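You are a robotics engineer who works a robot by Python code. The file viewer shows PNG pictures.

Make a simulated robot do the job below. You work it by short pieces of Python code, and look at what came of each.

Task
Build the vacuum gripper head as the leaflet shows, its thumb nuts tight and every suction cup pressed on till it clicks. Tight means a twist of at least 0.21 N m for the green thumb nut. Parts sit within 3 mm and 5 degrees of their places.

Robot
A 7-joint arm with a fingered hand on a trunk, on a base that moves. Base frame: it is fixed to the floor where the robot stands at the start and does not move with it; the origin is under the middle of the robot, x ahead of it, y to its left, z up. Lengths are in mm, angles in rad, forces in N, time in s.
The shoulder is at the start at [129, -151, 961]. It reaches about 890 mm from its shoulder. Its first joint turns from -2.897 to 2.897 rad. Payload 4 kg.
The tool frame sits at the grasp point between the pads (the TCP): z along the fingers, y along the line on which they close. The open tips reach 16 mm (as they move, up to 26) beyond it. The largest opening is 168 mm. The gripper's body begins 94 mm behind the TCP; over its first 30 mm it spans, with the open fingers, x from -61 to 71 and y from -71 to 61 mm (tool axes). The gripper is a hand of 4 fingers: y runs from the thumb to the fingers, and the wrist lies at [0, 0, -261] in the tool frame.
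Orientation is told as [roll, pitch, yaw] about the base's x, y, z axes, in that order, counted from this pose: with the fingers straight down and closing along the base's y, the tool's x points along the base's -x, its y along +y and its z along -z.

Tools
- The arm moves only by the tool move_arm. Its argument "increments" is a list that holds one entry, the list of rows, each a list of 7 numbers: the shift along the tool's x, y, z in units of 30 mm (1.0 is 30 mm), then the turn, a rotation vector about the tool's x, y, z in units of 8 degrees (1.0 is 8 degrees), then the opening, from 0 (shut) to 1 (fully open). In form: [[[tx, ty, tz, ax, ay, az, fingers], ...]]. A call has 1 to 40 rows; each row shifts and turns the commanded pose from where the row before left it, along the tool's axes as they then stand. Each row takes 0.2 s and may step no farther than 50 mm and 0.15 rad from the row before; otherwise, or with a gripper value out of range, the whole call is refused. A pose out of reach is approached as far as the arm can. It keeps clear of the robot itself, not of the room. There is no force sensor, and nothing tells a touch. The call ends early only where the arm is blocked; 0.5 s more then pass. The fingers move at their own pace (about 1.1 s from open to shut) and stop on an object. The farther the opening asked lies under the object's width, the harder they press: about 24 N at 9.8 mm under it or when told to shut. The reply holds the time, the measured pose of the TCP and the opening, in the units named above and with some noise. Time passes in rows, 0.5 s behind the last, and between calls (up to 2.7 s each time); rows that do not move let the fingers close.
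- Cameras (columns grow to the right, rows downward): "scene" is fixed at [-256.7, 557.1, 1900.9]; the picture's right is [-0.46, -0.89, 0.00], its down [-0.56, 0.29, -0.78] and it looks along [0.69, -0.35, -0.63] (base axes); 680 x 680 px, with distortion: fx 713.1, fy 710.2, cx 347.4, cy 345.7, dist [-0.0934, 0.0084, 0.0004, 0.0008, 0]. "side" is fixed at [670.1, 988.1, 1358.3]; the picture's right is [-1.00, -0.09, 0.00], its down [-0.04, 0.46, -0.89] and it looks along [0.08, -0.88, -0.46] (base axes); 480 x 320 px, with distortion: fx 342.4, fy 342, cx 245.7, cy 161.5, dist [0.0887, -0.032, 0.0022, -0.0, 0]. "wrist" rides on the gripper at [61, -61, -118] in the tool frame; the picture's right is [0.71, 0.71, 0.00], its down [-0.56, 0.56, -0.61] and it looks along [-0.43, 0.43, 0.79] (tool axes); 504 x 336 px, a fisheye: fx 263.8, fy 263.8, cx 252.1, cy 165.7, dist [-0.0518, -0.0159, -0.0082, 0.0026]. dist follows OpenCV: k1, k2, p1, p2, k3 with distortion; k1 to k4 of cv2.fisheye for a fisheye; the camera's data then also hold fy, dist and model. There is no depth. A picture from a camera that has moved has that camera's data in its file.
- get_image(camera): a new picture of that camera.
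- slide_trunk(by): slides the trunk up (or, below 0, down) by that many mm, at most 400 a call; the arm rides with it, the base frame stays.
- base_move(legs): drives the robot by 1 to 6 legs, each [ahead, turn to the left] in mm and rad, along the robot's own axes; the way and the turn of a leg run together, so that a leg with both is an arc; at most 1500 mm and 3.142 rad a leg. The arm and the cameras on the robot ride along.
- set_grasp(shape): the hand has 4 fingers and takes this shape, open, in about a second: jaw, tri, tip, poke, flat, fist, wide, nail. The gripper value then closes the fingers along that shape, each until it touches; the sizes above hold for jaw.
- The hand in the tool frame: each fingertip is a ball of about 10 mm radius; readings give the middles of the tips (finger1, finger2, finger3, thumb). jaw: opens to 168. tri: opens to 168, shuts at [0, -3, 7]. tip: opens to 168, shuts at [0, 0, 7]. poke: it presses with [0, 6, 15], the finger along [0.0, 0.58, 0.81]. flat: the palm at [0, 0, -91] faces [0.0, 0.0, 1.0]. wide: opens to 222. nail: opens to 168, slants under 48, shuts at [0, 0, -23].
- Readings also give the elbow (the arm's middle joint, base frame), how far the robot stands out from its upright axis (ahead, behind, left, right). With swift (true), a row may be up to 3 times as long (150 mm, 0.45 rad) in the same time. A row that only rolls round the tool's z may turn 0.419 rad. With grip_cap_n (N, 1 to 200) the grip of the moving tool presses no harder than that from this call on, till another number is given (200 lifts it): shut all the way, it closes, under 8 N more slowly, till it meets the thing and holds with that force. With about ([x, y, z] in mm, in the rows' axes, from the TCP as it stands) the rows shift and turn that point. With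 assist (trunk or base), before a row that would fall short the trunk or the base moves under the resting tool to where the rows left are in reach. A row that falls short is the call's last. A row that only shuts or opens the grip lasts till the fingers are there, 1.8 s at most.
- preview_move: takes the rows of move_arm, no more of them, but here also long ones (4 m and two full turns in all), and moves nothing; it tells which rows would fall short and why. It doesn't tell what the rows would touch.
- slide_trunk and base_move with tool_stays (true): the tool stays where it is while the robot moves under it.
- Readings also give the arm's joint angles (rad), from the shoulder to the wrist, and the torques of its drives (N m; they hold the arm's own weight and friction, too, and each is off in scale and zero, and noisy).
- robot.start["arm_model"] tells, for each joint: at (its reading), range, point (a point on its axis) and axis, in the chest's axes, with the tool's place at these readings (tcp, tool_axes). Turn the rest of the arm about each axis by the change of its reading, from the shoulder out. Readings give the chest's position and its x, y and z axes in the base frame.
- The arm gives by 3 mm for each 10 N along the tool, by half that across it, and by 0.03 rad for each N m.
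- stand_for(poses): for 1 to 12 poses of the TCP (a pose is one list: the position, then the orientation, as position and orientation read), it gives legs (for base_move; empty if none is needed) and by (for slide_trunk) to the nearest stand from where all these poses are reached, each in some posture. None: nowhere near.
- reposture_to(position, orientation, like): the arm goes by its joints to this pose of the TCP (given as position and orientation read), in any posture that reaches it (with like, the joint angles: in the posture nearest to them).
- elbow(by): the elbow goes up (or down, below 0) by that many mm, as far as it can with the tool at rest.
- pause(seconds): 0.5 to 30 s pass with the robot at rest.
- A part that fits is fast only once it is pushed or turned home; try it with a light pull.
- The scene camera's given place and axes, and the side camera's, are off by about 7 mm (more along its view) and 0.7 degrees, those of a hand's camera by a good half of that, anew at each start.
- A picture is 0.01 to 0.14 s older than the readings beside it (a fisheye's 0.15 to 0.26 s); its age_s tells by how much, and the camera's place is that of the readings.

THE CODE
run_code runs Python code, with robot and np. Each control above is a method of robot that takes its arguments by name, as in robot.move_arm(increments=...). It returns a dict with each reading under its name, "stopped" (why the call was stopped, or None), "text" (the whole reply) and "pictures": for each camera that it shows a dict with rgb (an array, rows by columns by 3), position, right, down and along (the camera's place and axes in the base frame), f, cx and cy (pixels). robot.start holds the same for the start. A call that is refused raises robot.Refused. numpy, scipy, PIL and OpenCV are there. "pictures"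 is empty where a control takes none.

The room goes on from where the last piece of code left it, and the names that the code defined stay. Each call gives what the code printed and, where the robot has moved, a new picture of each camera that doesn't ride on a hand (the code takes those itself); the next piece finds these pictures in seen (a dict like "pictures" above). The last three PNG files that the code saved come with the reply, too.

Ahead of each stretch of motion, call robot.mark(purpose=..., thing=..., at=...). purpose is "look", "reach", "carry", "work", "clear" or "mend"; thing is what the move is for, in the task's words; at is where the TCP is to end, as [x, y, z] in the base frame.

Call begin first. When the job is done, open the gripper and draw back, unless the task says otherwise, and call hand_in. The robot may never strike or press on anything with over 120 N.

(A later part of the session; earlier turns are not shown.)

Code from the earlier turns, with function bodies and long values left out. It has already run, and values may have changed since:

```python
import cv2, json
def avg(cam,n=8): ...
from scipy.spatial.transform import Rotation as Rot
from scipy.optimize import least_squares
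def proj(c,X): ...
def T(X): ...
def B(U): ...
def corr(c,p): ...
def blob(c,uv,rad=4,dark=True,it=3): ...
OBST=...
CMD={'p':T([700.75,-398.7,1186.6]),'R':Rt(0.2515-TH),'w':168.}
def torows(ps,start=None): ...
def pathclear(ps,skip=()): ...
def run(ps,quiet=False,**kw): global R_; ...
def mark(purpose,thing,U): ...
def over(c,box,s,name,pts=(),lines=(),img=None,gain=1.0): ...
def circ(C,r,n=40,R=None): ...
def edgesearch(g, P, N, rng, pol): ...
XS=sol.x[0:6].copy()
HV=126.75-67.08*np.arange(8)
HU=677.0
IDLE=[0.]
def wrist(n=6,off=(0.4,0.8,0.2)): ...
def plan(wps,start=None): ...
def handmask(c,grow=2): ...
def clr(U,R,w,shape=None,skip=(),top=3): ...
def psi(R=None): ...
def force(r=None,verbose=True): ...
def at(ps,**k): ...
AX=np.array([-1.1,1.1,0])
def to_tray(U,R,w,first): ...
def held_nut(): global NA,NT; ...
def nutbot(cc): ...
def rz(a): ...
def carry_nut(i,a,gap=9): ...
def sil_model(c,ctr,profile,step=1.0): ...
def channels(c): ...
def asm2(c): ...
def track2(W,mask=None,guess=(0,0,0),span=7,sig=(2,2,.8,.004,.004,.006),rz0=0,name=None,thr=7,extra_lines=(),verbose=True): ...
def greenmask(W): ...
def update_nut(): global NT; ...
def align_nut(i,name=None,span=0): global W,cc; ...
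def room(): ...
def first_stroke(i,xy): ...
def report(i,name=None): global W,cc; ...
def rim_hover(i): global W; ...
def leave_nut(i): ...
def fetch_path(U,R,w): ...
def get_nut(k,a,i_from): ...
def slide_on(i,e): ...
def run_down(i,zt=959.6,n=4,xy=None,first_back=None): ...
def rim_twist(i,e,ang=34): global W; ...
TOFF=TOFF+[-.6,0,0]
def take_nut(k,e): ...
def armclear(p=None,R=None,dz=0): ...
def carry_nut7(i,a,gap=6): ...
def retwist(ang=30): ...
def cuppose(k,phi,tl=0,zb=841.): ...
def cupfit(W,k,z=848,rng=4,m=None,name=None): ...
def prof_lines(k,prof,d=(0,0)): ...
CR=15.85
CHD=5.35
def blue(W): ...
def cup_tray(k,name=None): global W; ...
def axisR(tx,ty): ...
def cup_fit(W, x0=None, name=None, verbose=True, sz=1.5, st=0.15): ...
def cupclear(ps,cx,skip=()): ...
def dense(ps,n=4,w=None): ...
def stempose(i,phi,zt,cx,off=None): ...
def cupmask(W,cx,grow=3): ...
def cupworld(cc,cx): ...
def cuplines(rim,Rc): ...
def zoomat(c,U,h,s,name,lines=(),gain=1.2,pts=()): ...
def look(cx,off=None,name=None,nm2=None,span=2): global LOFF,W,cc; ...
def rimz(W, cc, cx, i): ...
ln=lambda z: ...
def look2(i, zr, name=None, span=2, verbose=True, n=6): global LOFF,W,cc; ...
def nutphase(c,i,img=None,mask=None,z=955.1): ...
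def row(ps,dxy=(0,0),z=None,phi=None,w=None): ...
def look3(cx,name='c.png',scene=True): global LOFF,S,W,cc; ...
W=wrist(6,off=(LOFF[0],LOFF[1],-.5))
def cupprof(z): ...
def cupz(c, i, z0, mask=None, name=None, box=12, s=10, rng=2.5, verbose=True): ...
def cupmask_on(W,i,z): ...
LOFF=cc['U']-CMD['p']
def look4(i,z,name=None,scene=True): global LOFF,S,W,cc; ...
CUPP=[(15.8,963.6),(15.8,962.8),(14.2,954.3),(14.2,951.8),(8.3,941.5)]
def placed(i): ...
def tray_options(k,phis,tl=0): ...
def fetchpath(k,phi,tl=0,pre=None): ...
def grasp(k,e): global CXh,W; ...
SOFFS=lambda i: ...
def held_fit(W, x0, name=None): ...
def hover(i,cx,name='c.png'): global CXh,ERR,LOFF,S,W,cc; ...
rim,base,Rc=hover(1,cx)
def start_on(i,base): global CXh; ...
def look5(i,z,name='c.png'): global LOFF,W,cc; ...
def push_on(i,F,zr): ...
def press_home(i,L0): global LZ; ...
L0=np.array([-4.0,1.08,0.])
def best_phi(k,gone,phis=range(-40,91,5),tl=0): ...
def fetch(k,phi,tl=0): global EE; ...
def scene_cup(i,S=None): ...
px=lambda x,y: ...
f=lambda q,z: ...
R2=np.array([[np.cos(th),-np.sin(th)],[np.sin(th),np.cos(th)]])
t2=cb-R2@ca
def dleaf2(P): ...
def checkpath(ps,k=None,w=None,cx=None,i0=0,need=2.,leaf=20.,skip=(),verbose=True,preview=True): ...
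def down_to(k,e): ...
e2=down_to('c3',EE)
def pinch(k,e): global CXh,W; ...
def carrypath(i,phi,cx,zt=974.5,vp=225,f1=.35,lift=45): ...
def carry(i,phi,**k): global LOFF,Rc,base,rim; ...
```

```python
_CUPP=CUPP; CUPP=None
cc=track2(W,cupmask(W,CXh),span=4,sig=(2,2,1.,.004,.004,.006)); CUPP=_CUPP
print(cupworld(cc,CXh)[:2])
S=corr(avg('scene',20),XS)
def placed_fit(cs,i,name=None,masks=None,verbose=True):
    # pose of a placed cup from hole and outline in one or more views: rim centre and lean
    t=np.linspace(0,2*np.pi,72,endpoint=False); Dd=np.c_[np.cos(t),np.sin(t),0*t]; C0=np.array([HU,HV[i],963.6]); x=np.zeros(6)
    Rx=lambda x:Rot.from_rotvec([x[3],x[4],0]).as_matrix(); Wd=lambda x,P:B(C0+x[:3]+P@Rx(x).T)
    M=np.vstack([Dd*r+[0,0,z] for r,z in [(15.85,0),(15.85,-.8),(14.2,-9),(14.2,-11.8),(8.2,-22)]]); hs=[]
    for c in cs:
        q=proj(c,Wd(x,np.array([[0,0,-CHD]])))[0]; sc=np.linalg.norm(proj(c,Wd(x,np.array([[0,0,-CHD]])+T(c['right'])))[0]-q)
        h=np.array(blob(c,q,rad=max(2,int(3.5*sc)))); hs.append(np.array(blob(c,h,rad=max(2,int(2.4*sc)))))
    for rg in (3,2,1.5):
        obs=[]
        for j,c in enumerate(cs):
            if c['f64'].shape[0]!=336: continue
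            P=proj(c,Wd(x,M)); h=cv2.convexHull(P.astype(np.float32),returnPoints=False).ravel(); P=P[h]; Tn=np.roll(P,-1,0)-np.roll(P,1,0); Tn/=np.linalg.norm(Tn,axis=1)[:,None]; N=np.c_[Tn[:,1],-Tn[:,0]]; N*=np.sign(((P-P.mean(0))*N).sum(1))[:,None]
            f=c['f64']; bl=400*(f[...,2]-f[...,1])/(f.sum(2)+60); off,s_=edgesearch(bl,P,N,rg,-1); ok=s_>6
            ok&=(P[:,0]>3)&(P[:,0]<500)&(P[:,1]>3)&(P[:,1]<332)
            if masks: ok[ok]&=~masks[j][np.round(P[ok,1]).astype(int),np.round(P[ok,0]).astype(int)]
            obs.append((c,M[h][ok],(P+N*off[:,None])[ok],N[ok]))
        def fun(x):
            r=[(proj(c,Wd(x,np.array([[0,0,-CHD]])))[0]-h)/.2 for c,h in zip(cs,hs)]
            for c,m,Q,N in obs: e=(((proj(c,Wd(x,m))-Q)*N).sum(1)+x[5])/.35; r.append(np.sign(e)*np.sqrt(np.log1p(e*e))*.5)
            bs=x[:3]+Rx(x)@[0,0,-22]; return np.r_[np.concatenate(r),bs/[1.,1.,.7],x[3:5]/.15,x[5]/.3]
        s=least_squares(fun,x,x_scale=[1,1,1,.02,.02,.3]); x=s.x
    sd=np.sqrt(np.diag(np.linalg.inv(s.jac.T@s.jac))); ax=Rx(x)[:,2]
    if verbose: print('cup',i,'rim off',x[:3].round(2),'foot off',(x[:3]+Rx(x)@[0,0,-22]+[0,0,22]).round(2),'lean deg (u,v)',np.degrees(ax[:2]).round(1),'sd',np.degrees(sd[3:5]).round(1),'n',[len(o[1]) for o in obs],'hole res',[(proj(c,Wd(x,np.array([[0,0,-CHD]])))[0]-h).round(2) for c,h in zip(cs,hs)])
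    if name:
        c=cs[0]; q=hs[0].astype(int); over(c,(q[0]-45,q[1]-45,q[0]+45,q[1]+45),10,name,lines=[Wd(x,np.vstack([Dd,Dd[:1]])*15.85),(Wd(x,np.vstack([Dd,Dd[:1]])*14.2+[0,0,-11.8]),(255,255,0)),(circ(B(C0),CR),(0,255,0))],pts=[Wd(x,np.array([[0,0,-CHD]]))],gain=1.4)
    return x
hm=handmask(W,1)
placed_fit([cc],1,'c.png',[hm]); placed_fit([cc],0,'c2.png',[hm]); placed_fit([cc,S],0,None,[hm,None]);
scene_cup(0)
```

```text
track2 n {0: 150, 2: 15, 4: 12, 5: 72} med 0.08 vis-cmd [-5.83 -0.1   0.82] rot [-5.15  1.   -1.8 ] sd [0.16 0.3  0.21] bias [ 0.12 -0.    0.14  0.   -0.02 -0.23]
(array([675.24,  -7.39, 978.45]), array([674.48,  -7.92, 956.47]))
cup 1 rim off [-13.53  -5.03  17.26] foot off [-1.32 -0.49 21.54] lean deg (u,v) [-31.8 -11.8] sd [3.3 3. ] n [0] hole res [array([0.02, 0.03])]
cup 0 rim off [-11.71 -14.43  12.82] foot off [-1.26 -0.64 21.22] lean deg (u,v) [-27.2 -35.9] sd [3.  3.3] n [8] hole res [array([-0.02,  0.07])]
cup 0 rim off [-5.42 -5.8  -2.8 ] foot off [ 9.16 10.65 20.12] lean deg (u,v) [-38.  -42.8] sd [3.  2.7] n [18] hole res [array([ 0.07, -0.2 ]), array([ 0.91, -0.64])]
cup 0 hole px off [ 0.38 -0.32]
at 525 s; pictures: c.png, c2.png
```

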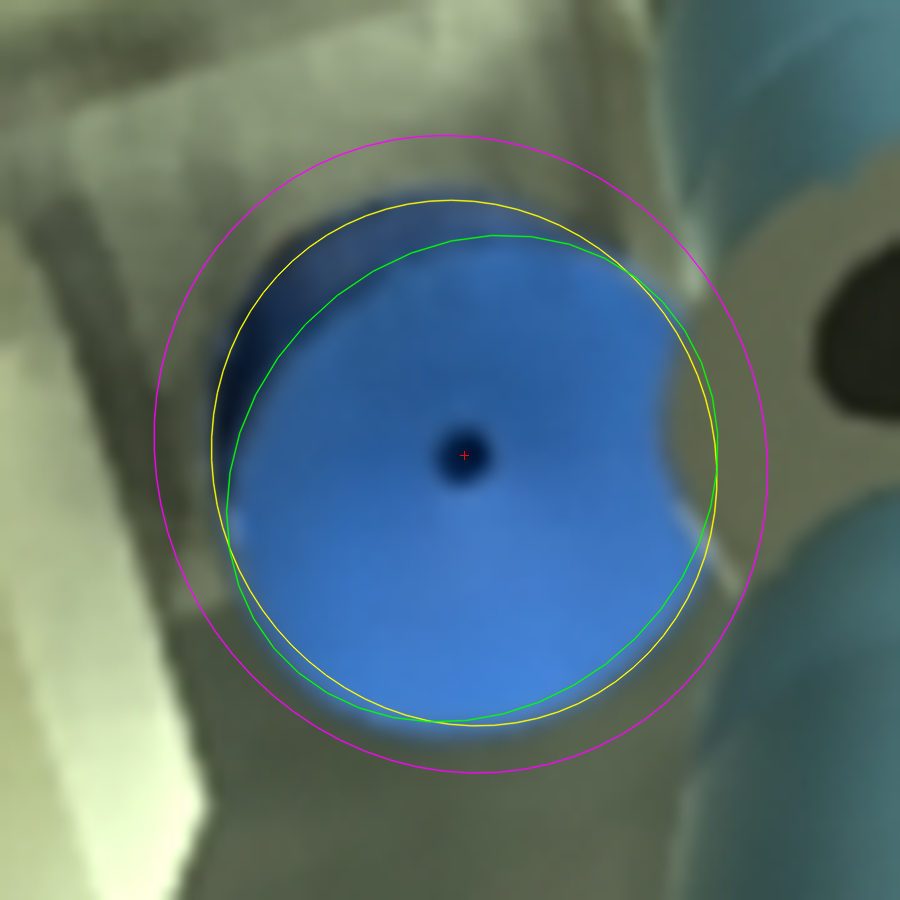

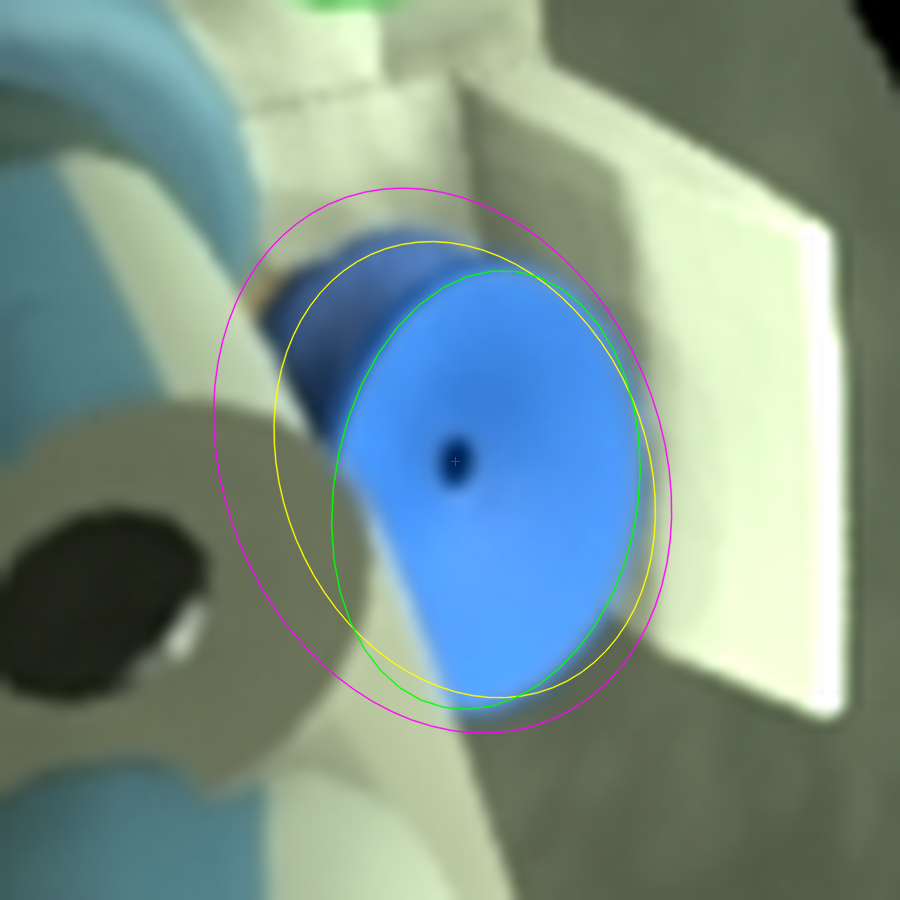

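```python
def placed_fit(cs,i,name=None,masks=None,verbose=True,sb=(1.,1.,.7)):
    # pose of a placed cup from hole and outline in one or more views: rim centre and lean
    t=np.linspace(0,2*np.pi,72,endpoint=False); Dd=np.c_[np.cos(t),np.sin(t),0*t]; C0=np.array([HU,HV[i],963.6]); x=np.zeros(6)
    Rx=lambda x:Rot.from_rotvec([x[3],x[4],0]).as_matrix(); Wd=lambda x,P:B(C0+x[:3]+P@Rx(x).T); H0=np.array([[0,0,-CHD]])
    M=np.vstack([Dd*r+[0,0,z] for r,z in [(15.85,0),(15.85,-.8),(14.2,-9),(14.2,-11.8),(8.2,-22)]]); hs=[]
    for c in cs:
        q=proj(c,Wd(x,H0))[0]; sc=np.linalg.norm(proj(c,Wd(x,H0+T(c['right'])))[0]-q)
        h=np.array(blob(c,q,rad=max(2,int(3.5*sc)))); hs.append(np.array(blob(c,h,rad=max(2,int(2.4*sc)))))
    for rg in (3,2,1.5):
        obs=[]
        for j,c in enumerate(cs):
            if c['f64'].shape[0]!=336: continue
            P=proj(c,Wd(x,M)); h=cv2.convexHull(P.astype(np.float32),returnPoints=False).ravel(); P=P[h]; Tn=np.roll(P,-1,0)-np.roll(P,1,0); Tn/=np.linalg.norm(Tn,axis=1)[:,None]; N=np.c_[Tn[:,1],-Tn[:,0]]; N*=np.sign(((P-P.mean(0))*N).sum(1))[:,None]
            f=c['f64']; bl=400*(f[...,2]-f[...,1])/(f.sum(2)+60); off,s_=edgesearch(bl,P,N,rg,-1); ok=s_>6
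            ok&=(P[:,0]>3)&(P[:,0]<500)&(P[:,1]>3)&(P[:,1]<332)
            if masks: ok[ok]&=~masks[j][np.round(P[ok,1]).astype(int),np.round(P[ok,0]).astype(int)]
            obs.append((c,M[h][ok],(P+N*off[:,None])[ok],N[ok]))
        foot=lambda x:x[:3]+Rx(x)@[0,0,-22]+[0,0,22]
        def fun(x):
            r=[(proj(c,Wd(x,H0))[0]-h)/.2 for c,h in zip(cs,hs)]
            for c,m,Q,N in obs: e=(((proj(c,Wd(x,m))-Q)*N).sum(1)+x[5])/.35; r.append(np.sign(e)*np.sqrt(np.log1p(e*e))*.5)
            return np.r_[np.concatenate(r),foot(x)/sb,x[3:5]/.15,x[5]/.3]
        s=least_squares(fun,x,x_scale=[1,1,1,.02,.02,.3]); x=s.x
    sd=np.sqrt(np.diag(np.linalg.inv(s.jac.T@s.jac))); ax=Rx(x)[:,2]
    if verbose: print('cup',i,'rim off',x[:3].round(2),'foot off',foot(x).round(2),'lean deg (u,v)',np.degrees(ax[:2]).round(1),'sd',np.degrees(sd[3:5]).round(1),'n',[len(o[1]) for o in obs],'bias',round(x[5],2),'hole res',[(proj(c,Wd(x,H0))[0]-h).round(2) for c,h in zip(cs,hs)])
    if name:
        c=cs[0]; q=hs[0].astype(int); over(c,(q[0]-45,q[1]-45,q[0]+45,q[1]+45),10,name,lines=[Wd(x,np.vstack([Dd,Dd[:1]])*15.85),(Wd(x,np.vstack([Dd,Dd[:1]])*14.2+[0,0,-11.8]),(255,255,0)),(circ(B(C0),CR),(0,255,0))],pts=[Wd(x,H0)],gain=1.4)
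    return x
placed_fit([cc],1,'c.png',[hm]); placed_fit([cc],1,None,[hm],sb=(.3,.3,.3)); placed_fit([cc],0,'c2.png',[hm]); placed_fit([cc,S],0,None,[hm,None]);
```

```text
cup 1 rim off [0.47 0.3  0.66] foot off [0.78 1.14 0.68] lean deg (u,v) [-0.8 -2.2] sd [1.6 1.8] n [58] bias 0.25 hole res [array([-0.04,  0.2 ])]
cup 1 rim off [1.08 0.76 0.18] foot off [0.14 0.17 0.2 ] lean deg (u,v) [2.5 1.5] sd [0.9 0.9] n [60] bias 0.36 hole res [array([-0.06,  0.21])]
cup 0 rim off [-0.31  0.18  0.21] foot off [0.26 0.04 0.22] lean deg (u,v) [-1.5  0.4] sd [1.7 1.9] n [30] bias 0.17 hole res [array([ 0.08, -0.04])]
cup 0 rim off [-0.71 -0.36  0.8 ] foot off [-0.   -0.34  0.82] lean deg (u,v) [-1.9 -0.1] sd [1.7 1.9] n [31] bias 0.09 hole res [array([ 0.03, -0.02]), array([-0.08,  0.08])]
at 525 s; pictures: c.png, c2.png
```

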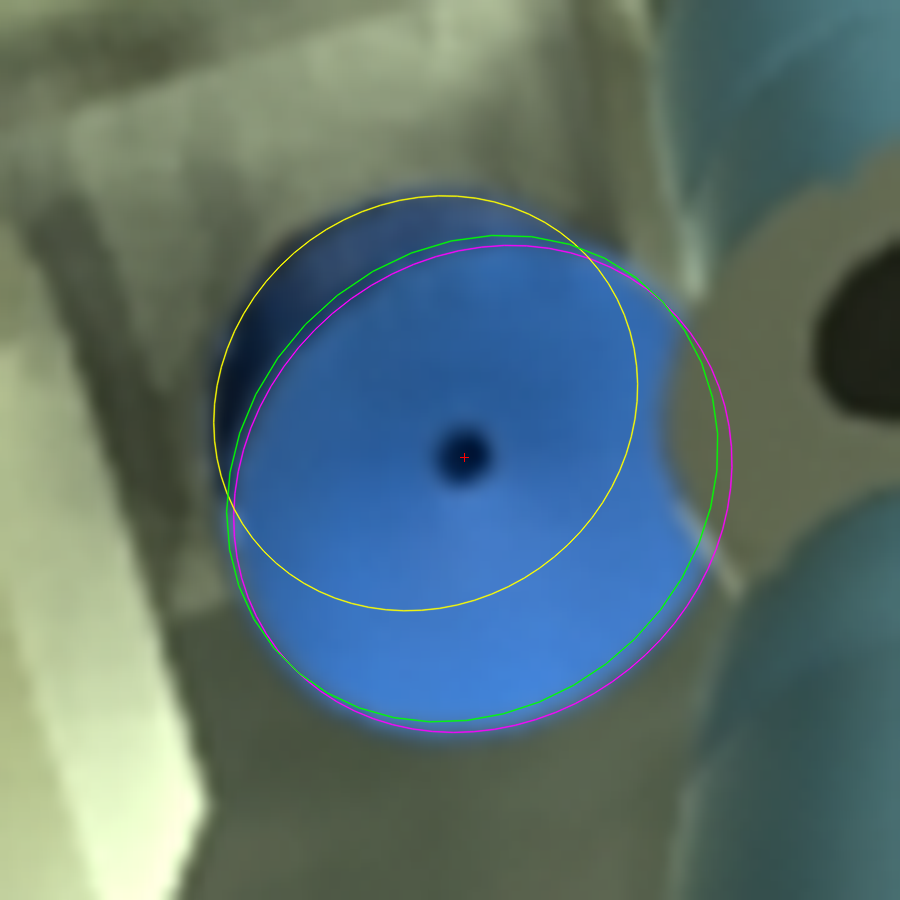

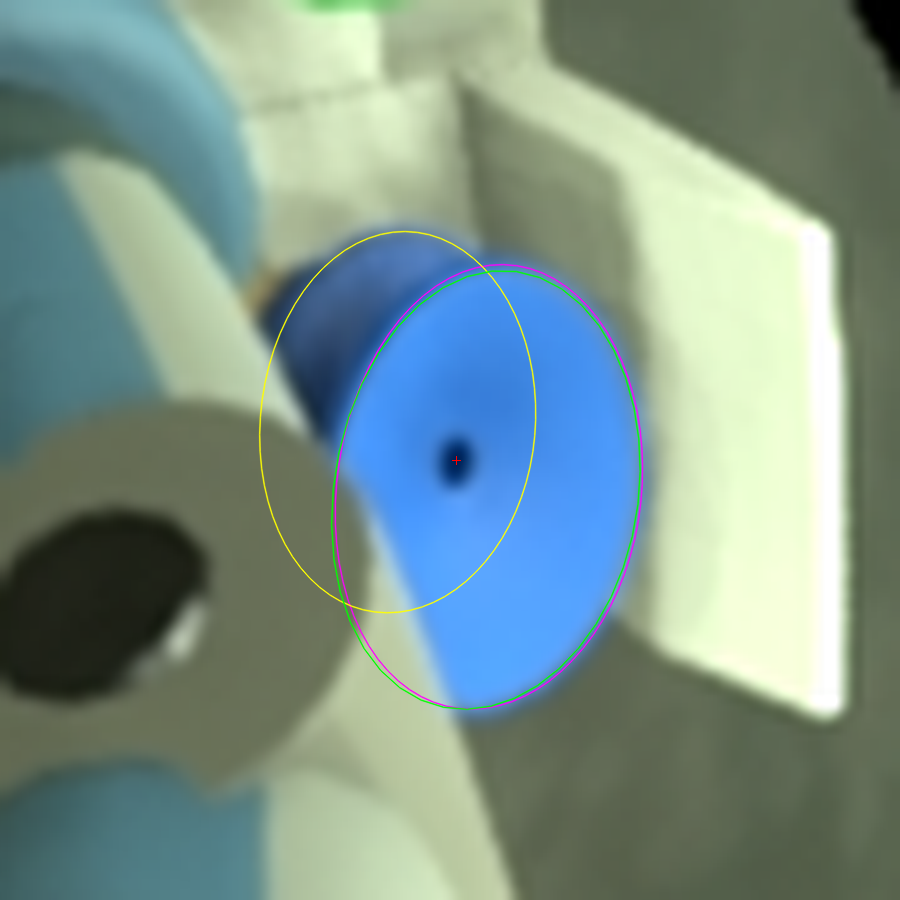

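```python
CUPP=None
def press_home(i,L0):
    global LZ
    LZ=L0[2]; xy=np.array([HU,HV[i]])-(CMD['R']@AX)[:2]-L0[:2]; d=xy-CMD['p'][:2]; z0=CMD['p'][2]; o=-.45-L0[2]*.5; print('shift',d.round(2)); assert np.hypot(*d)<5
    mark('clear','blue suction cup',np.r_[xy,990+o])
    ps=[]; row(ps,z=z0+3); row(ps,d*.4,z=z0+4.5,w=38); row(ps,d*.4,z=z0+9); row(ps,d*.2,z=z0+19); row(ps,z=987+o); row(ps,z=990.5+o,w=20); row(ps,z=990+o,w=0); run(ps,quiet=True)
    mark('work','blue suction cup',np.r_[xy,970.5+o])
    ps=[]; row(ps,z=987.5+o); [row(ps,(-.22,-.06),z=z+o) for z in (984.5,981,977,973,970.5)]; at(ps); at(ps); run(ps)
    return look5(i,963.3)
def seat(i):
    global L0
    r=start_on(i,base); assert r is not None and -7.5<r[0][2]<0 and r[1]<970.8,r
    F,zr=push_on(i,*r); assert -15<F[2]<-6 and zr<967.6,(F,zr)
    F,z=press_home(i,L0); placed(i); return F,z
def start_on(i,base):
    global CXh,L0
    z0=CMD['p'][2]; dz=951.6-base[2]; mark('carry','blue suction cup',np.r_[CMD['p'][:2]+ERR,z0+dz])
    ps=[]; row(ps,ERR*.7,z=z0+dz*.5); row(ps,ERR*.3,z=z0+dz); at(ps); at(ps); run(ps,quiet=True,grip_cap_n=40); force()
    rim,base,Rc=hover(i,CXh,None); L0=LOFF.copy()
    if np.hypot(*ERR)>1.4: print('still off'); return None
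    z0=CMD['p'][2]; z1=z0-(base[2]-946.0); mark('work','blue suction cup',np.r_[CMD['p'][:2]+ERR,z1-6])
    ps=[]; row(ps,ERR,z=z0-.8); row(ps,z=(z0-.8+z1)/2); row(ps,z=z1); at(ps); at(ps); run(ps,quiet=True); F,_=force(); zr=look2(i,969.3,None)
    return F,zr
print(seat(2))
```

```text
hand exerts F [-0.2 -0.4  0. ] Mz 0.01 j7 -0.02
cup rim [-0.94  2.09 -3.16] tilt deg [ 0.8 -0.4] sd [0.27 0.28 0.52] [0.7 0.8] n 75 med 0.13 hole res [-0.01 -0.11]
  held [-1.04  2.19 -2.97] moved along ray 0.19 y by tips 2.55
track2 n {0: 145, 2: 14, 4: 11, 5: 78} med 0.09 vis-cmd [-4.91  0.02  0.26] rot [-5.49 -0.18 -1.55] sd [0.13 0.27 0.2 ] bias [ 0.09 -0.    0.15  0.   -0.03 -0.26]
  rim [678.12  -7.45 972.96] base [677.9   -7.83 950.96] to go [-0.96  0.3 ]
hand exerts F [ 0.2 -0.1 -3.3] Mz -0.02 j7 0.01
track2 n {0: 151, 2: 14, 5: 75} med 0.07 vis-cmd [-4.56  0.52  1.58] rot [-5.79  0.03 -1.75] sd [0.12 0.33 0.22] bias [ 0.11 -0.    0.13  0.    0.   -0.26]
  TCP [675.08  -6.47 966.34] rim z by axis 969.79 miss [0.31 0.72] hole px [254.66 157.03]
hand exerts F [-0.5 -1.1 -9.8] Mz 0.01 j7 -0.02
track2 n {0: 154, 2: 15, 5: 79} med 0.07 vis-cmd [-3.96  0.35  3.98] rot [-5.5   0.1  -0.86] sd [0.11 0.32 0.22] bias [ 0.11  0.    0.13  0.    0.   -0.27]
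  TCP [675.28  -6.64 962.17] rim z by axis 966.03 miss [0.16 0.36] hole px [254.1  157.12]
[[97.0, 0.5, 4.9], [-0.4, 20.6, 5.2], [-97.1, 0.2, 4.4], [-0.1, -20.9, 5.7]]
shift [1.24 0.19]
t=533.0 rows=8 cmd=[679.38  -7.09 969.92] err=[-3.42  0.42 11.88] rot=[-3.67 -9.98 -0.39] w=0.0 tips=[[96.5, 0.0, 4.7], [0.0, 7.3, 6.1], [-96.7, -0.4, 4.6], [0.1, -5.0, 4.6]] q=[1.182, -1.26, -0.143, 2.29, 0.007, 0.988, -0.288] tq=[-0.46, 0.28, 1.44, 1.18, 0.12, -0.14, 0.0] trunk=3.0
hand exerts F [  0.7  -0.8 -29.8] Mz -0.011 j7 0.0
  cmd z 969.9 TCP [676.01  -5.8  980.83] read z 981.8 tips [0.0, 7.3, 6.1] [0.1, -5.0, 4.6]
  cup 2 outline z 963.1 n 32 up/down [None, np.float64(963.1)]
(array([  0.71,  -0.77, -29.81]), np.float64(963.1022882265667))
at 533 s; pictures: scene, side, t.png, c2.png, c.png
```

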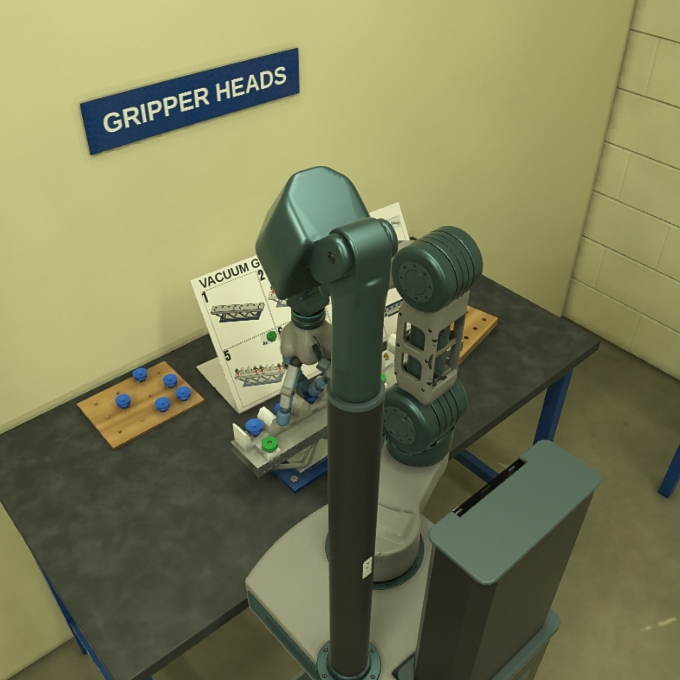

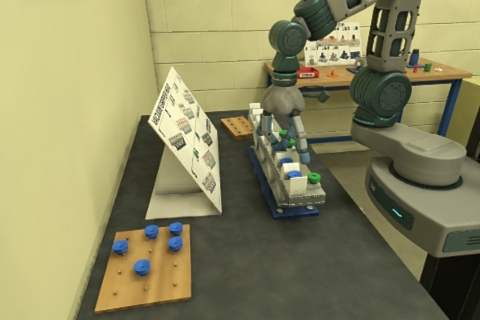

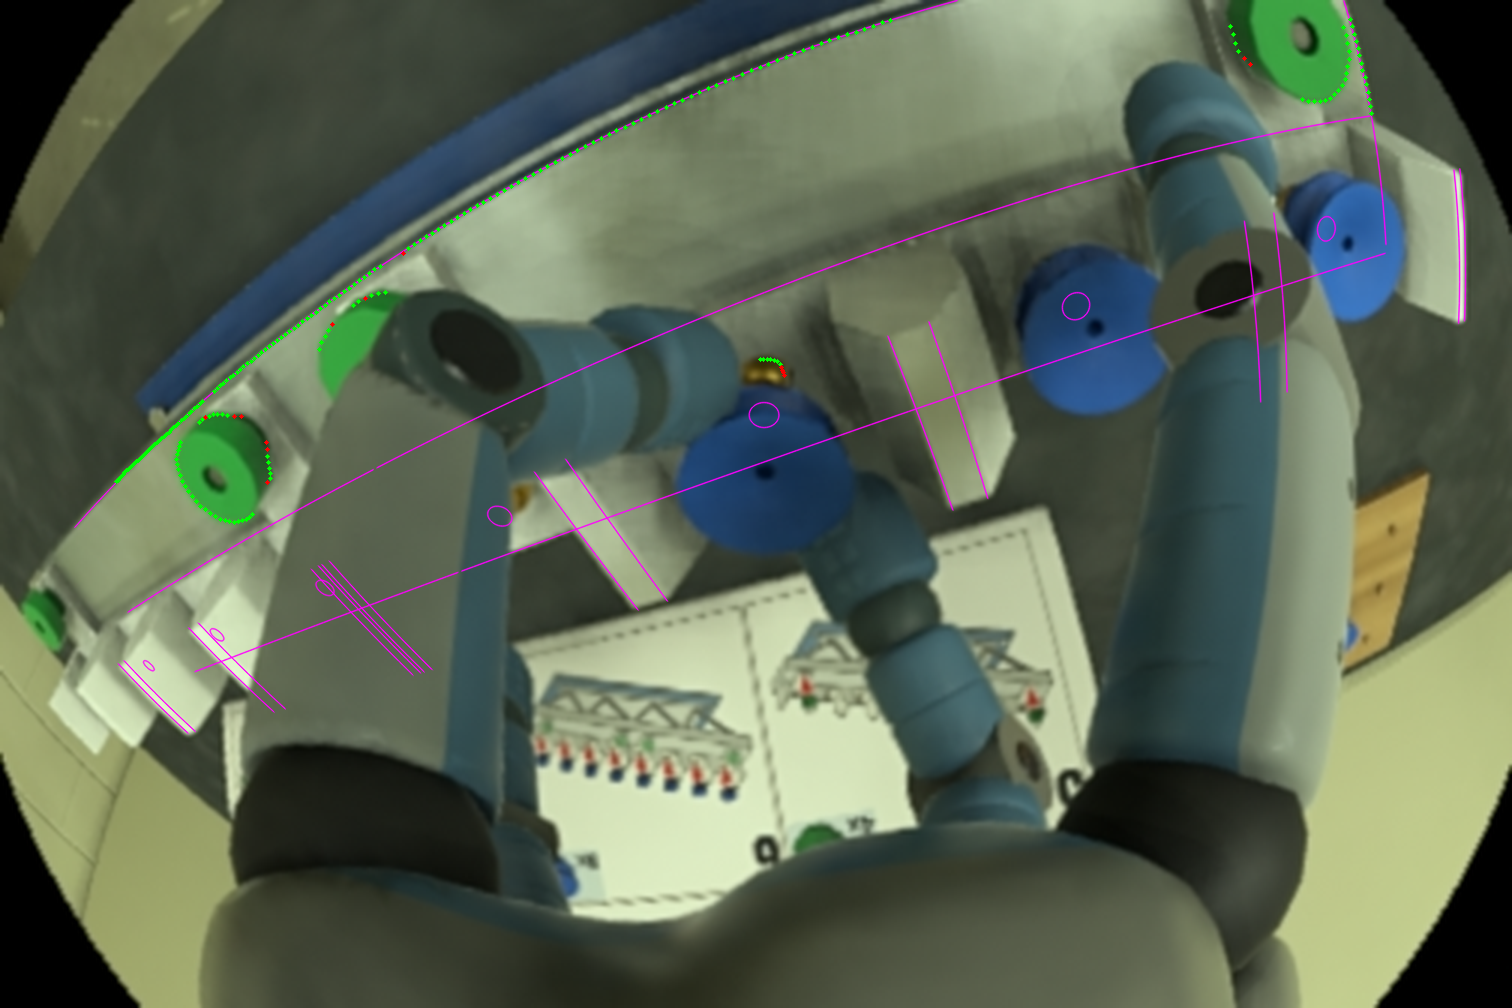

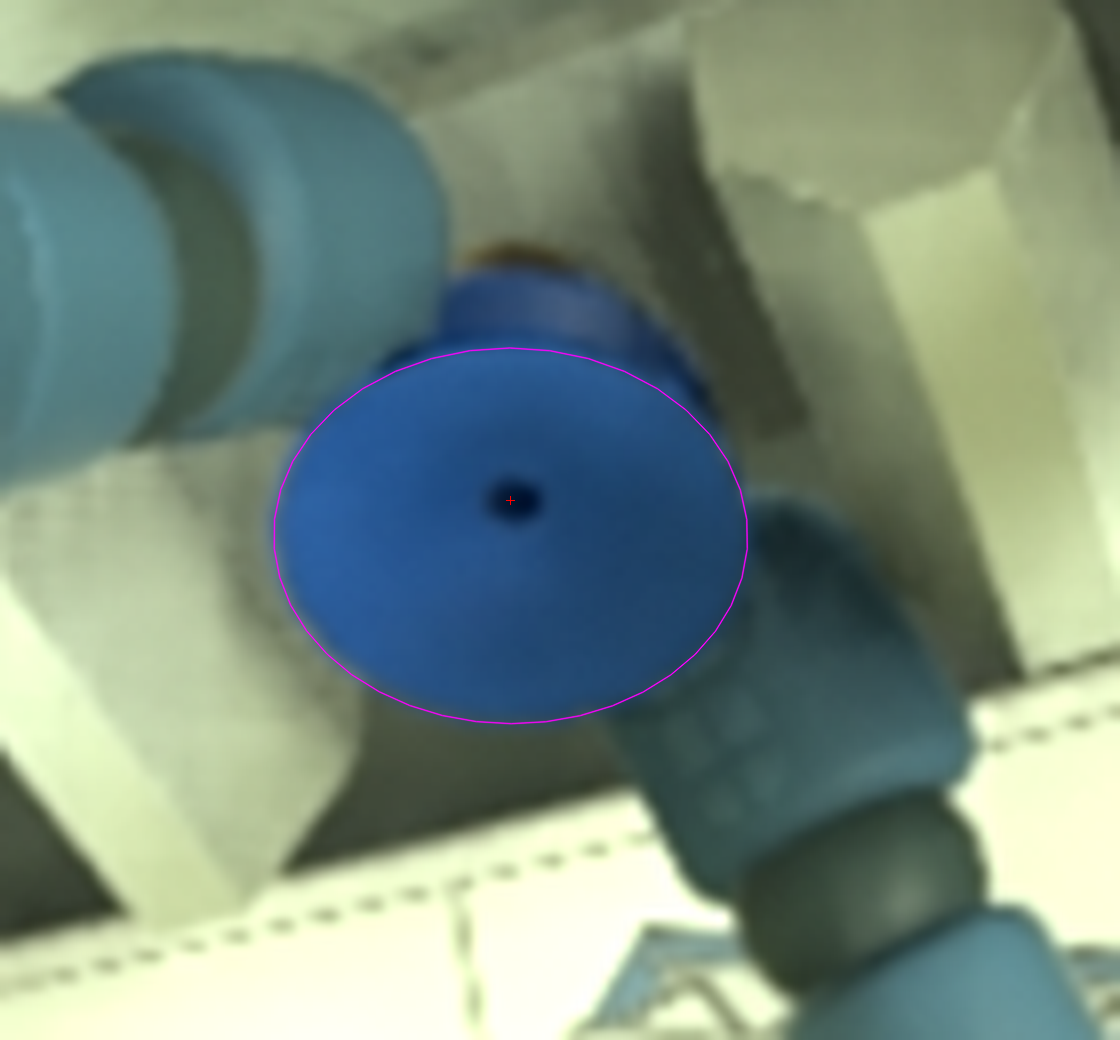

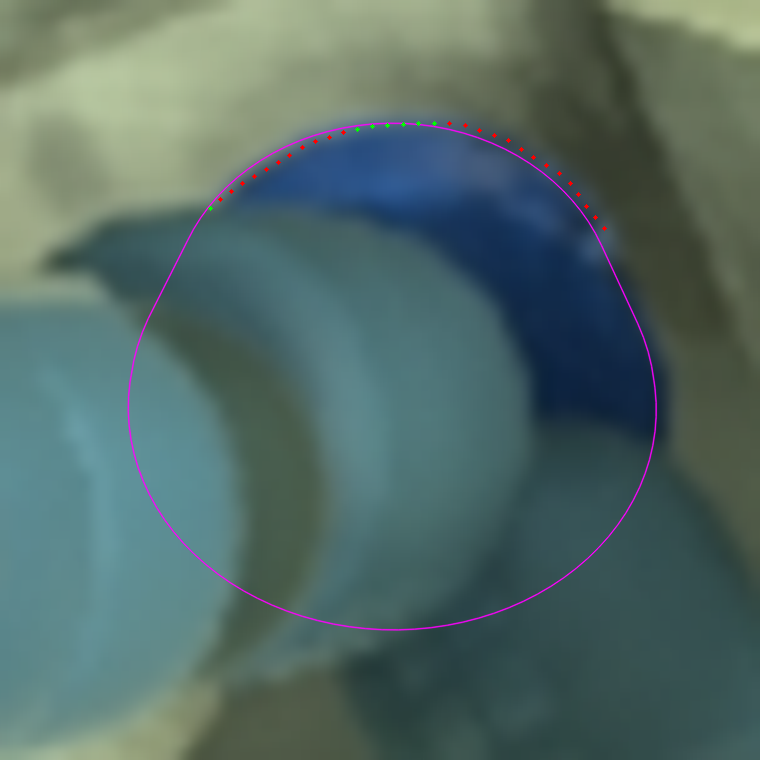

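```python
for k in ('c7','c8','c4','c2'): print(k,best_phi(k,[]))
def fetchpath(k,phi,tl=0,vp=225,f1=.6):
    U,R=cuppose(k,phi,tl,841.5); H=U-R@[0,0,30]-TOFF; p0=CMD['p'].copy(); R0=CMD['R']; Rm=lambda f:R0@Rot.from_rotvec(Rot.from_matrix(R0.T@R).as_rotvec()*f).as_matrix()
    wp=[dict(p=[p0[0],p0[1],1014],v=16,b=14),dict(p=[682,p0[1]+45,1048],R=Rm(.08),b=30,w=0)]
    if p0[1]<0: wp+=[dict(p=[700,110,1048],R=Rm(f1*.55),b=60,w=20)]
    wp+=[dict(p=[785,vp-10,1025],R=Rm(f1),b=60,w=42),dict(p=[H[0]-45,max(H[1]+10,vp),955],R=R,b=55),dict(p=H+[0,0,24],b=20,v=40),dict(p=H,v=20)]
    ps=plan(wp); at(ps); at(ps); return ps,U
for ph in (15,20,25):
  for vp in (215,235):
    ps,U=fetchpath('c7',ph,vp=vp); print(ph,vp,end=' '); checkpath(ps,i0=8,preview=False)
```

```text
c7 [(('c8', 16.6), -15), (('c8', 16.5), 15), (('c2', 15.7), -20)]
c8 [(('leaf', 7.8), 40), (('c7', 7.0), 45), (('c4', 5.7), 35)]
c4 [(('c8', 5.4), -35), (('c5', 5.1), -40), (('c8', 2.4), -30)]
c2 [(('c5', 7.6), 15), (('c8', 0.7), -20), (('c4', 0.6), 10)]
15 215 18 rows; clear [(16.6, 'c7', 63), (16.6, 'c7', 63), (16.6, 'c7', 63)] leaflet 25.5 cup (99,) | every row is in reach | OK
15 235 18 rows; clear [(16.6, 'c7', 63), (16.6, 'c7', 63), (16.6, 'c7', 63)] leaflet 40.0 cup (99,) | every row is in reach | OK
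20 215 18 rows; clear [(16.5, 'c7', 55), (16.5, 'c7', 55), (16.5, 'c7', 55)] leaflet 30.8 cup (99,) | every row is in reach | OK
20 235 18 rows; clear [(16.5, 'c7', 55), (16.5, 'c7', 55), (16.5, 'c7', 55)] leaflet 46.5 cup (99,) | every row is in reach | OK
25 215 18 rows; clear [(16.5, 'c7', 63), (16.5, 'c7', 63), (16.5, 'c7', 63)] leaflet 35.2 cup (99,) | every row is in reach | OK
25 235 18 rows; clear [(16.5, 'c7', 63), (16.5, 'c7', 63), (16.5, 'c7', 63)] leaflet 53.0 cup (99,) | every row is in reach | OK
at 533 s; pictures: none, as the robot has not moved
```

```python
print(best_phi('c7',[],phis=(15,20,25)))
def fetch(k,phi,tl=0,**kw):
    global EE
    ps,U=fetchpath(k,phi,tl,**kw); assert checkpath(ps,i0=8)
    mark('reach','blue suction cup',U); run(ps); force(); EE=cup_tray(k,'c0.png'); return EE
fetch('c7',20,vp=235)
assert np.hypot(*EE[:2])<6
e2=down_to('c7',EE-[.7,0,0])
```

```text
[(('c8', 16.5), 15), (('c4', 14.8), 20), (('c4', 8.6), 25)]
18 rows; clear [(16.5, 'c7', 55), (16.5, 'c7', 55), (16.5, 'c7', 55)] leaflet 46.5 cup (99,) | every row is in reach | OK
t=536.7 rows=18 cmd=[955.91 178.46 877.9 ] err=[-3.84 -2.38 -0.1 ] rot=[-5.31 -2.98 -5.97] w=42.5 tips=[[124.0, 1.1, -11.7], [-0.4, 30.2, 6.5], [-123.7, -0.4, -13.1], [-0.1, -31.3, 7.2]] q=[0.525, -0.808, 0.791, 1.344, 0.007, 1.007, -0.063] tq=[0.13, -0.48, -16.76, -6.21, 0.07, -0.06, -0.01] trunk=3.0
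hand exerts F [ 0.1 -0.3 -0.1] Mz -0.003 j7 -0.01
cup - grip centre [  1.94  -0.93 -23.5 ] rim-hole (array([-0.3 , -0.01,  0.  ]), np.float64(16.04), 38)
(22.8, 'c8', 9)
t=537.8 rows=5 cmd=[957.15 177.53 847.9 ] err=[-4.11 -1.29 -0.3 ] rot=[-5.31 -2.98 -5.97] w=42.5 tips=[[124.0, 1.1, -11.7], [-0.4, 30.2, 6.5], [-123.7, -0.4, -13.1], [-0.1, -31.3, 7.2]] q=[0.522, -0.803, 0.852, 1.353, 0.007, 0.937, -0.065] tq=[0.16, -0.34, -16.9, -6.04, -0.01, -0.05, 0.03] trunk=3.0
cup - grip centre [ 1.12 -0.08  6.5 ] rim-hole (array([-0.13, -0.06,  0.  ]), np.float64(16.13), 27)
at 538 s; pictures: scene, side, c0.png, c.png
```

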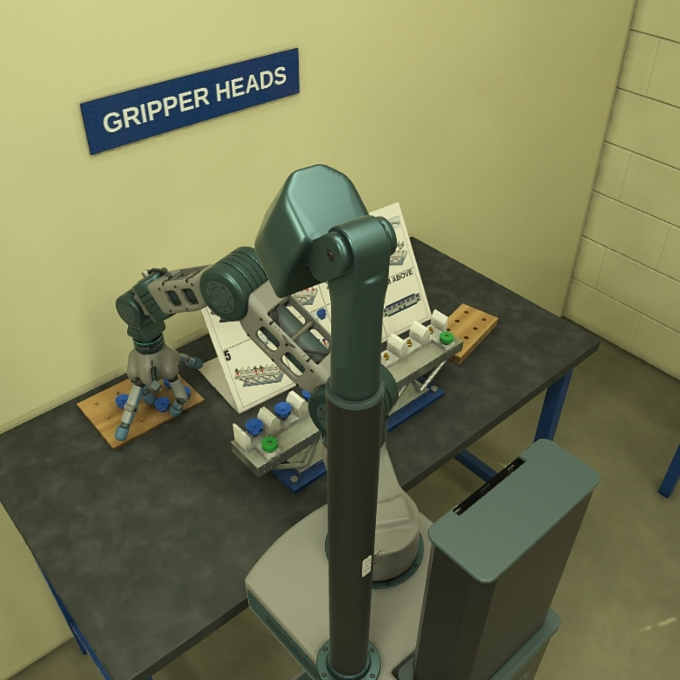

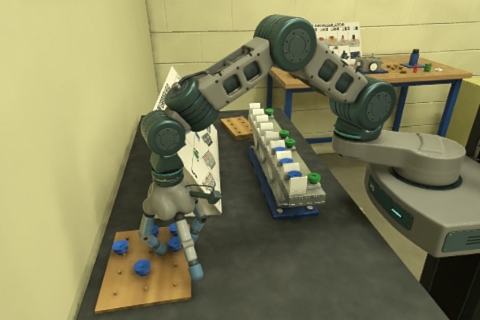

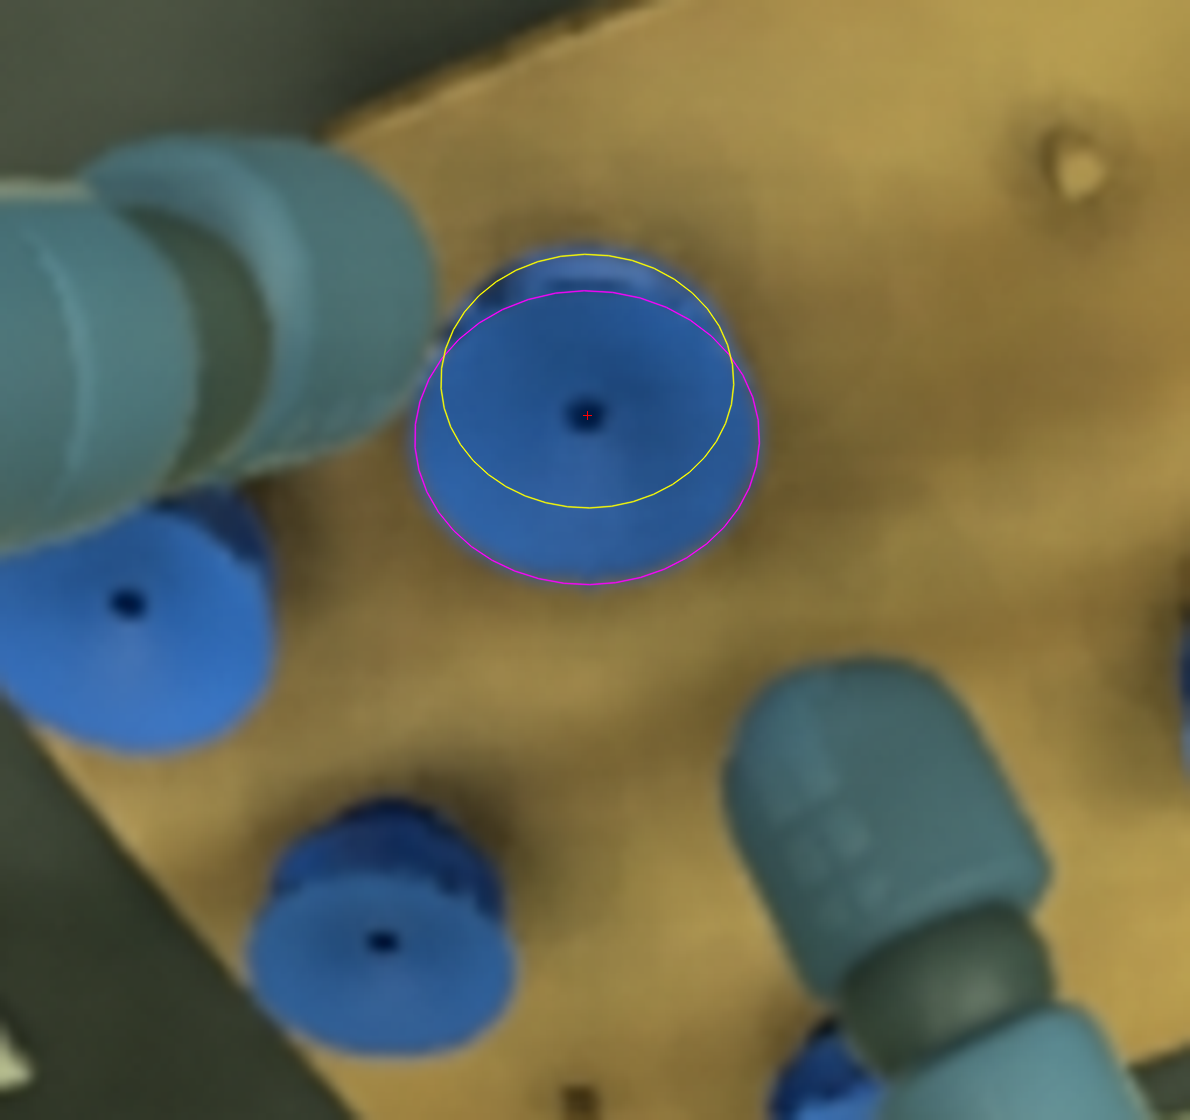

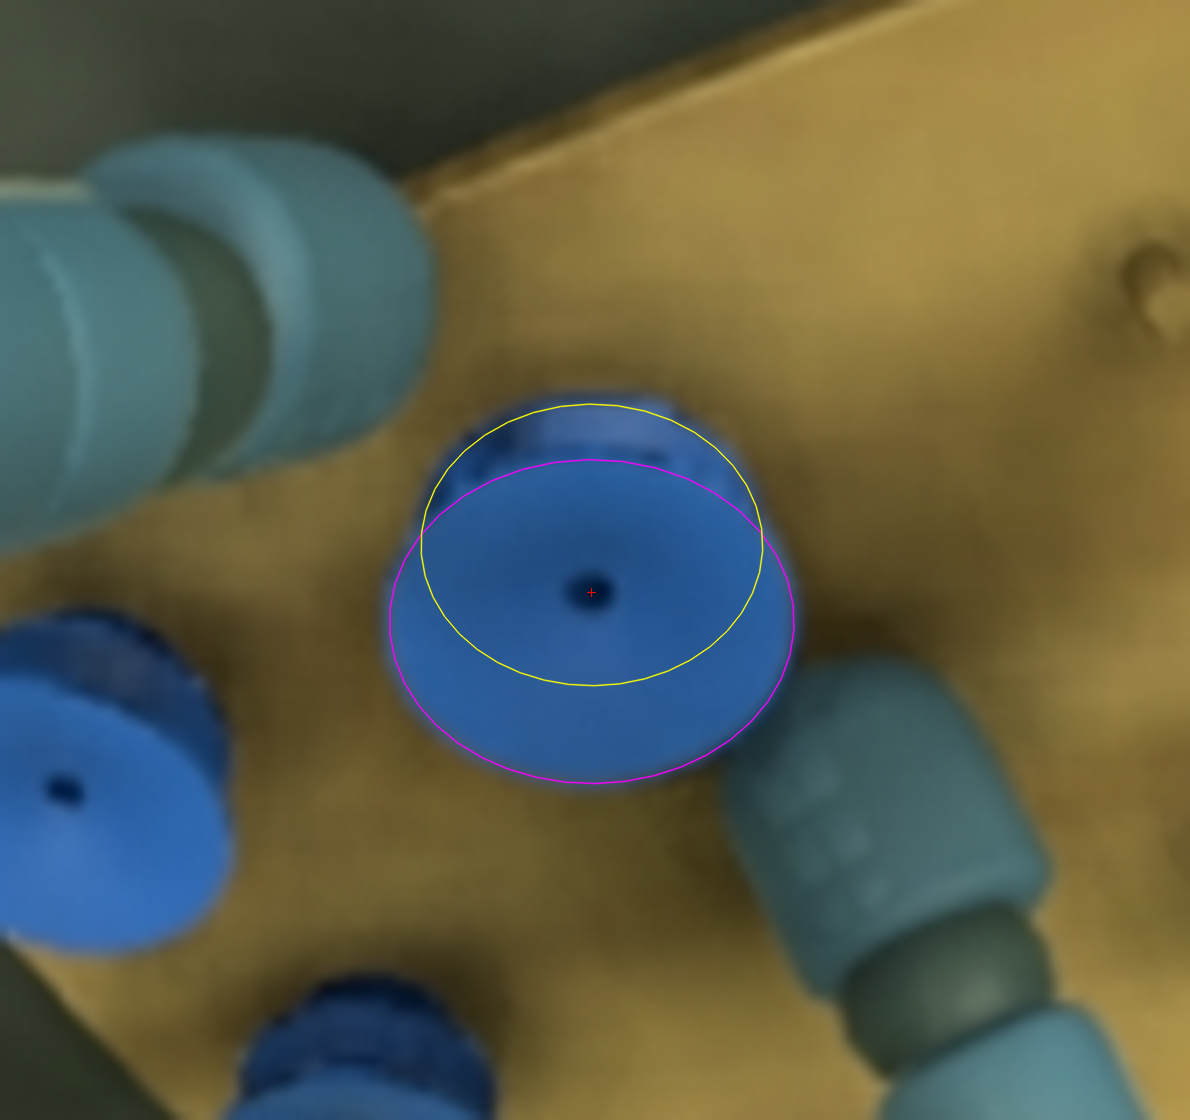

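```python
pinch('c7',e2)
SOFFS=lambda i:np.array([np.interp(i,[0,2,7],[-4.0,-5.2,-6.2]),np.interp(i,[0,2,7],[-.3,0,-1.]),0.2])
for ph in (23,25,27):
    U_,R_t=stempose(3,ph,961.5,CXh); print(ph,clr(U_+SOFFS(3),R_t,23,top=3))
for vp in (225,240):
    ps,U=carrypath(3,25,CXh,vp=vp); checkpath(ps,w=23,cx=CXh,i0=8,preview=False)
assert abs(CXh[0]+.9)<2 and CXh[2]>-5.3
carry(3,25,vp=235,zt=974)
```

```text
t=539.8 rows=3 cmd=[957.82 177.48 847.9 ] err=[-2.92 -2.44  0.6 ] rot=[-5.31 -2.98 -5.97] w=27.4 tips=[[105.9, -0.2, 0.7], [-0.2, 23.6, 6.1], [-105.6, 0.0, 0.0], [0.8, -19.3, 4.6]] q=[0.522, -0.799, 0.853, 1.349, 0.007, 0.937, -0.066] tq=[-0.32, 0.11, -16.73, -6.2, -0.02, 0.04, 0.0] trunk=3.0
hand exerts F [-0.2 -0.2 -0.1] Mz -0.011 j7 0.0
cup rim [ 0.32  2.71 -3.77] tilt deg [ 2.1 -1. ] sd [0.32 0.37 0.67] [0.9 1.1] n 69 med 0.28 hole res [-0.15 -0.08]
  held [-0.07  3.13 -2.99] moved along ray 0.78 y by tips 3.5
23 [('nut3', -1.8), ('barL', -0.3), ('p3', 3.1)]
25 [('barL', -1.1), ('nut3', -1.1), ('p3', 3.1)]
27 [('barL', -2.0), ('nut3', -0.5), ('p3', 3.1)]
22 rows; clear [(3.4, 'barL', 71), (3.4, 'barL', 71), (3.4, 'barL', 71)] leaflet 29.2 cup (4.5, 'p3', 79) | every row is in reach | OK
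22 rows; clear [(3.4, 'barL', 71), (3.4, 'barL', 71), (3.4, 'barL', 71)] leaflet 29.2 cup (4.5, 'p3', 79) | every row is in reach | OK
22 rows; clear [(3.2, 'barL', 79), (3.2, 'barL', 79), (3.2, 'barL', 79)] leaflet 29.2 cup (4.0, 'p3', 79) | every row is in reach | OK
t=544.3 rows=22 cmd=[679.54 -75.55 974.  ] err=[-5.63 -0.01 -0.8 ] rot=[-0.13 -4.47 -3.23] w=27.2 tips=[[97.5, 0.0, 5.7], [-0.5, 22.9, 6.0], [-98.8, -0.2, 5.3], [0.8, -19.3, 4.6]] q=[1.297, -1.143, -0.059, 2.232, 0.003, 0.965, -0.586] tq=[-0.17, -0.22, -7.18, -6.13, 0.07, 0.02, 0.02] trunk=3.0
hand exerts F [-0.3 -0.3 -0.2] Mz -0.03 j7 0.02
cup rim [-0.21  2.96 -3.19] tilt deg [ 1.1 -1. ] sd [0.29 0.32 0.57] [0.8 0.9] n 76 med 0.23 hole res [-0.08 -0.09]
  held [-0.23  2.98 -3.16] moved along ray 0.03 y by tips 3.15
track2 n {0: 161, 4: 14, 5: 75} med 0.07 vis-cmd [-4.88  0.3  -0.25] rot [-1.32 -2.63 -1.88] sd [0.15 0.14 0.38] bias [ 0.14 -0.    0.   -0.    0.11 -0.22]
  rim [677.44 -74.2  976.91] base [677.29 -74.76 954.92] to go [-0.34  0.1 ]
at 544 s; pictures: scene, side, c.png, t.png
```

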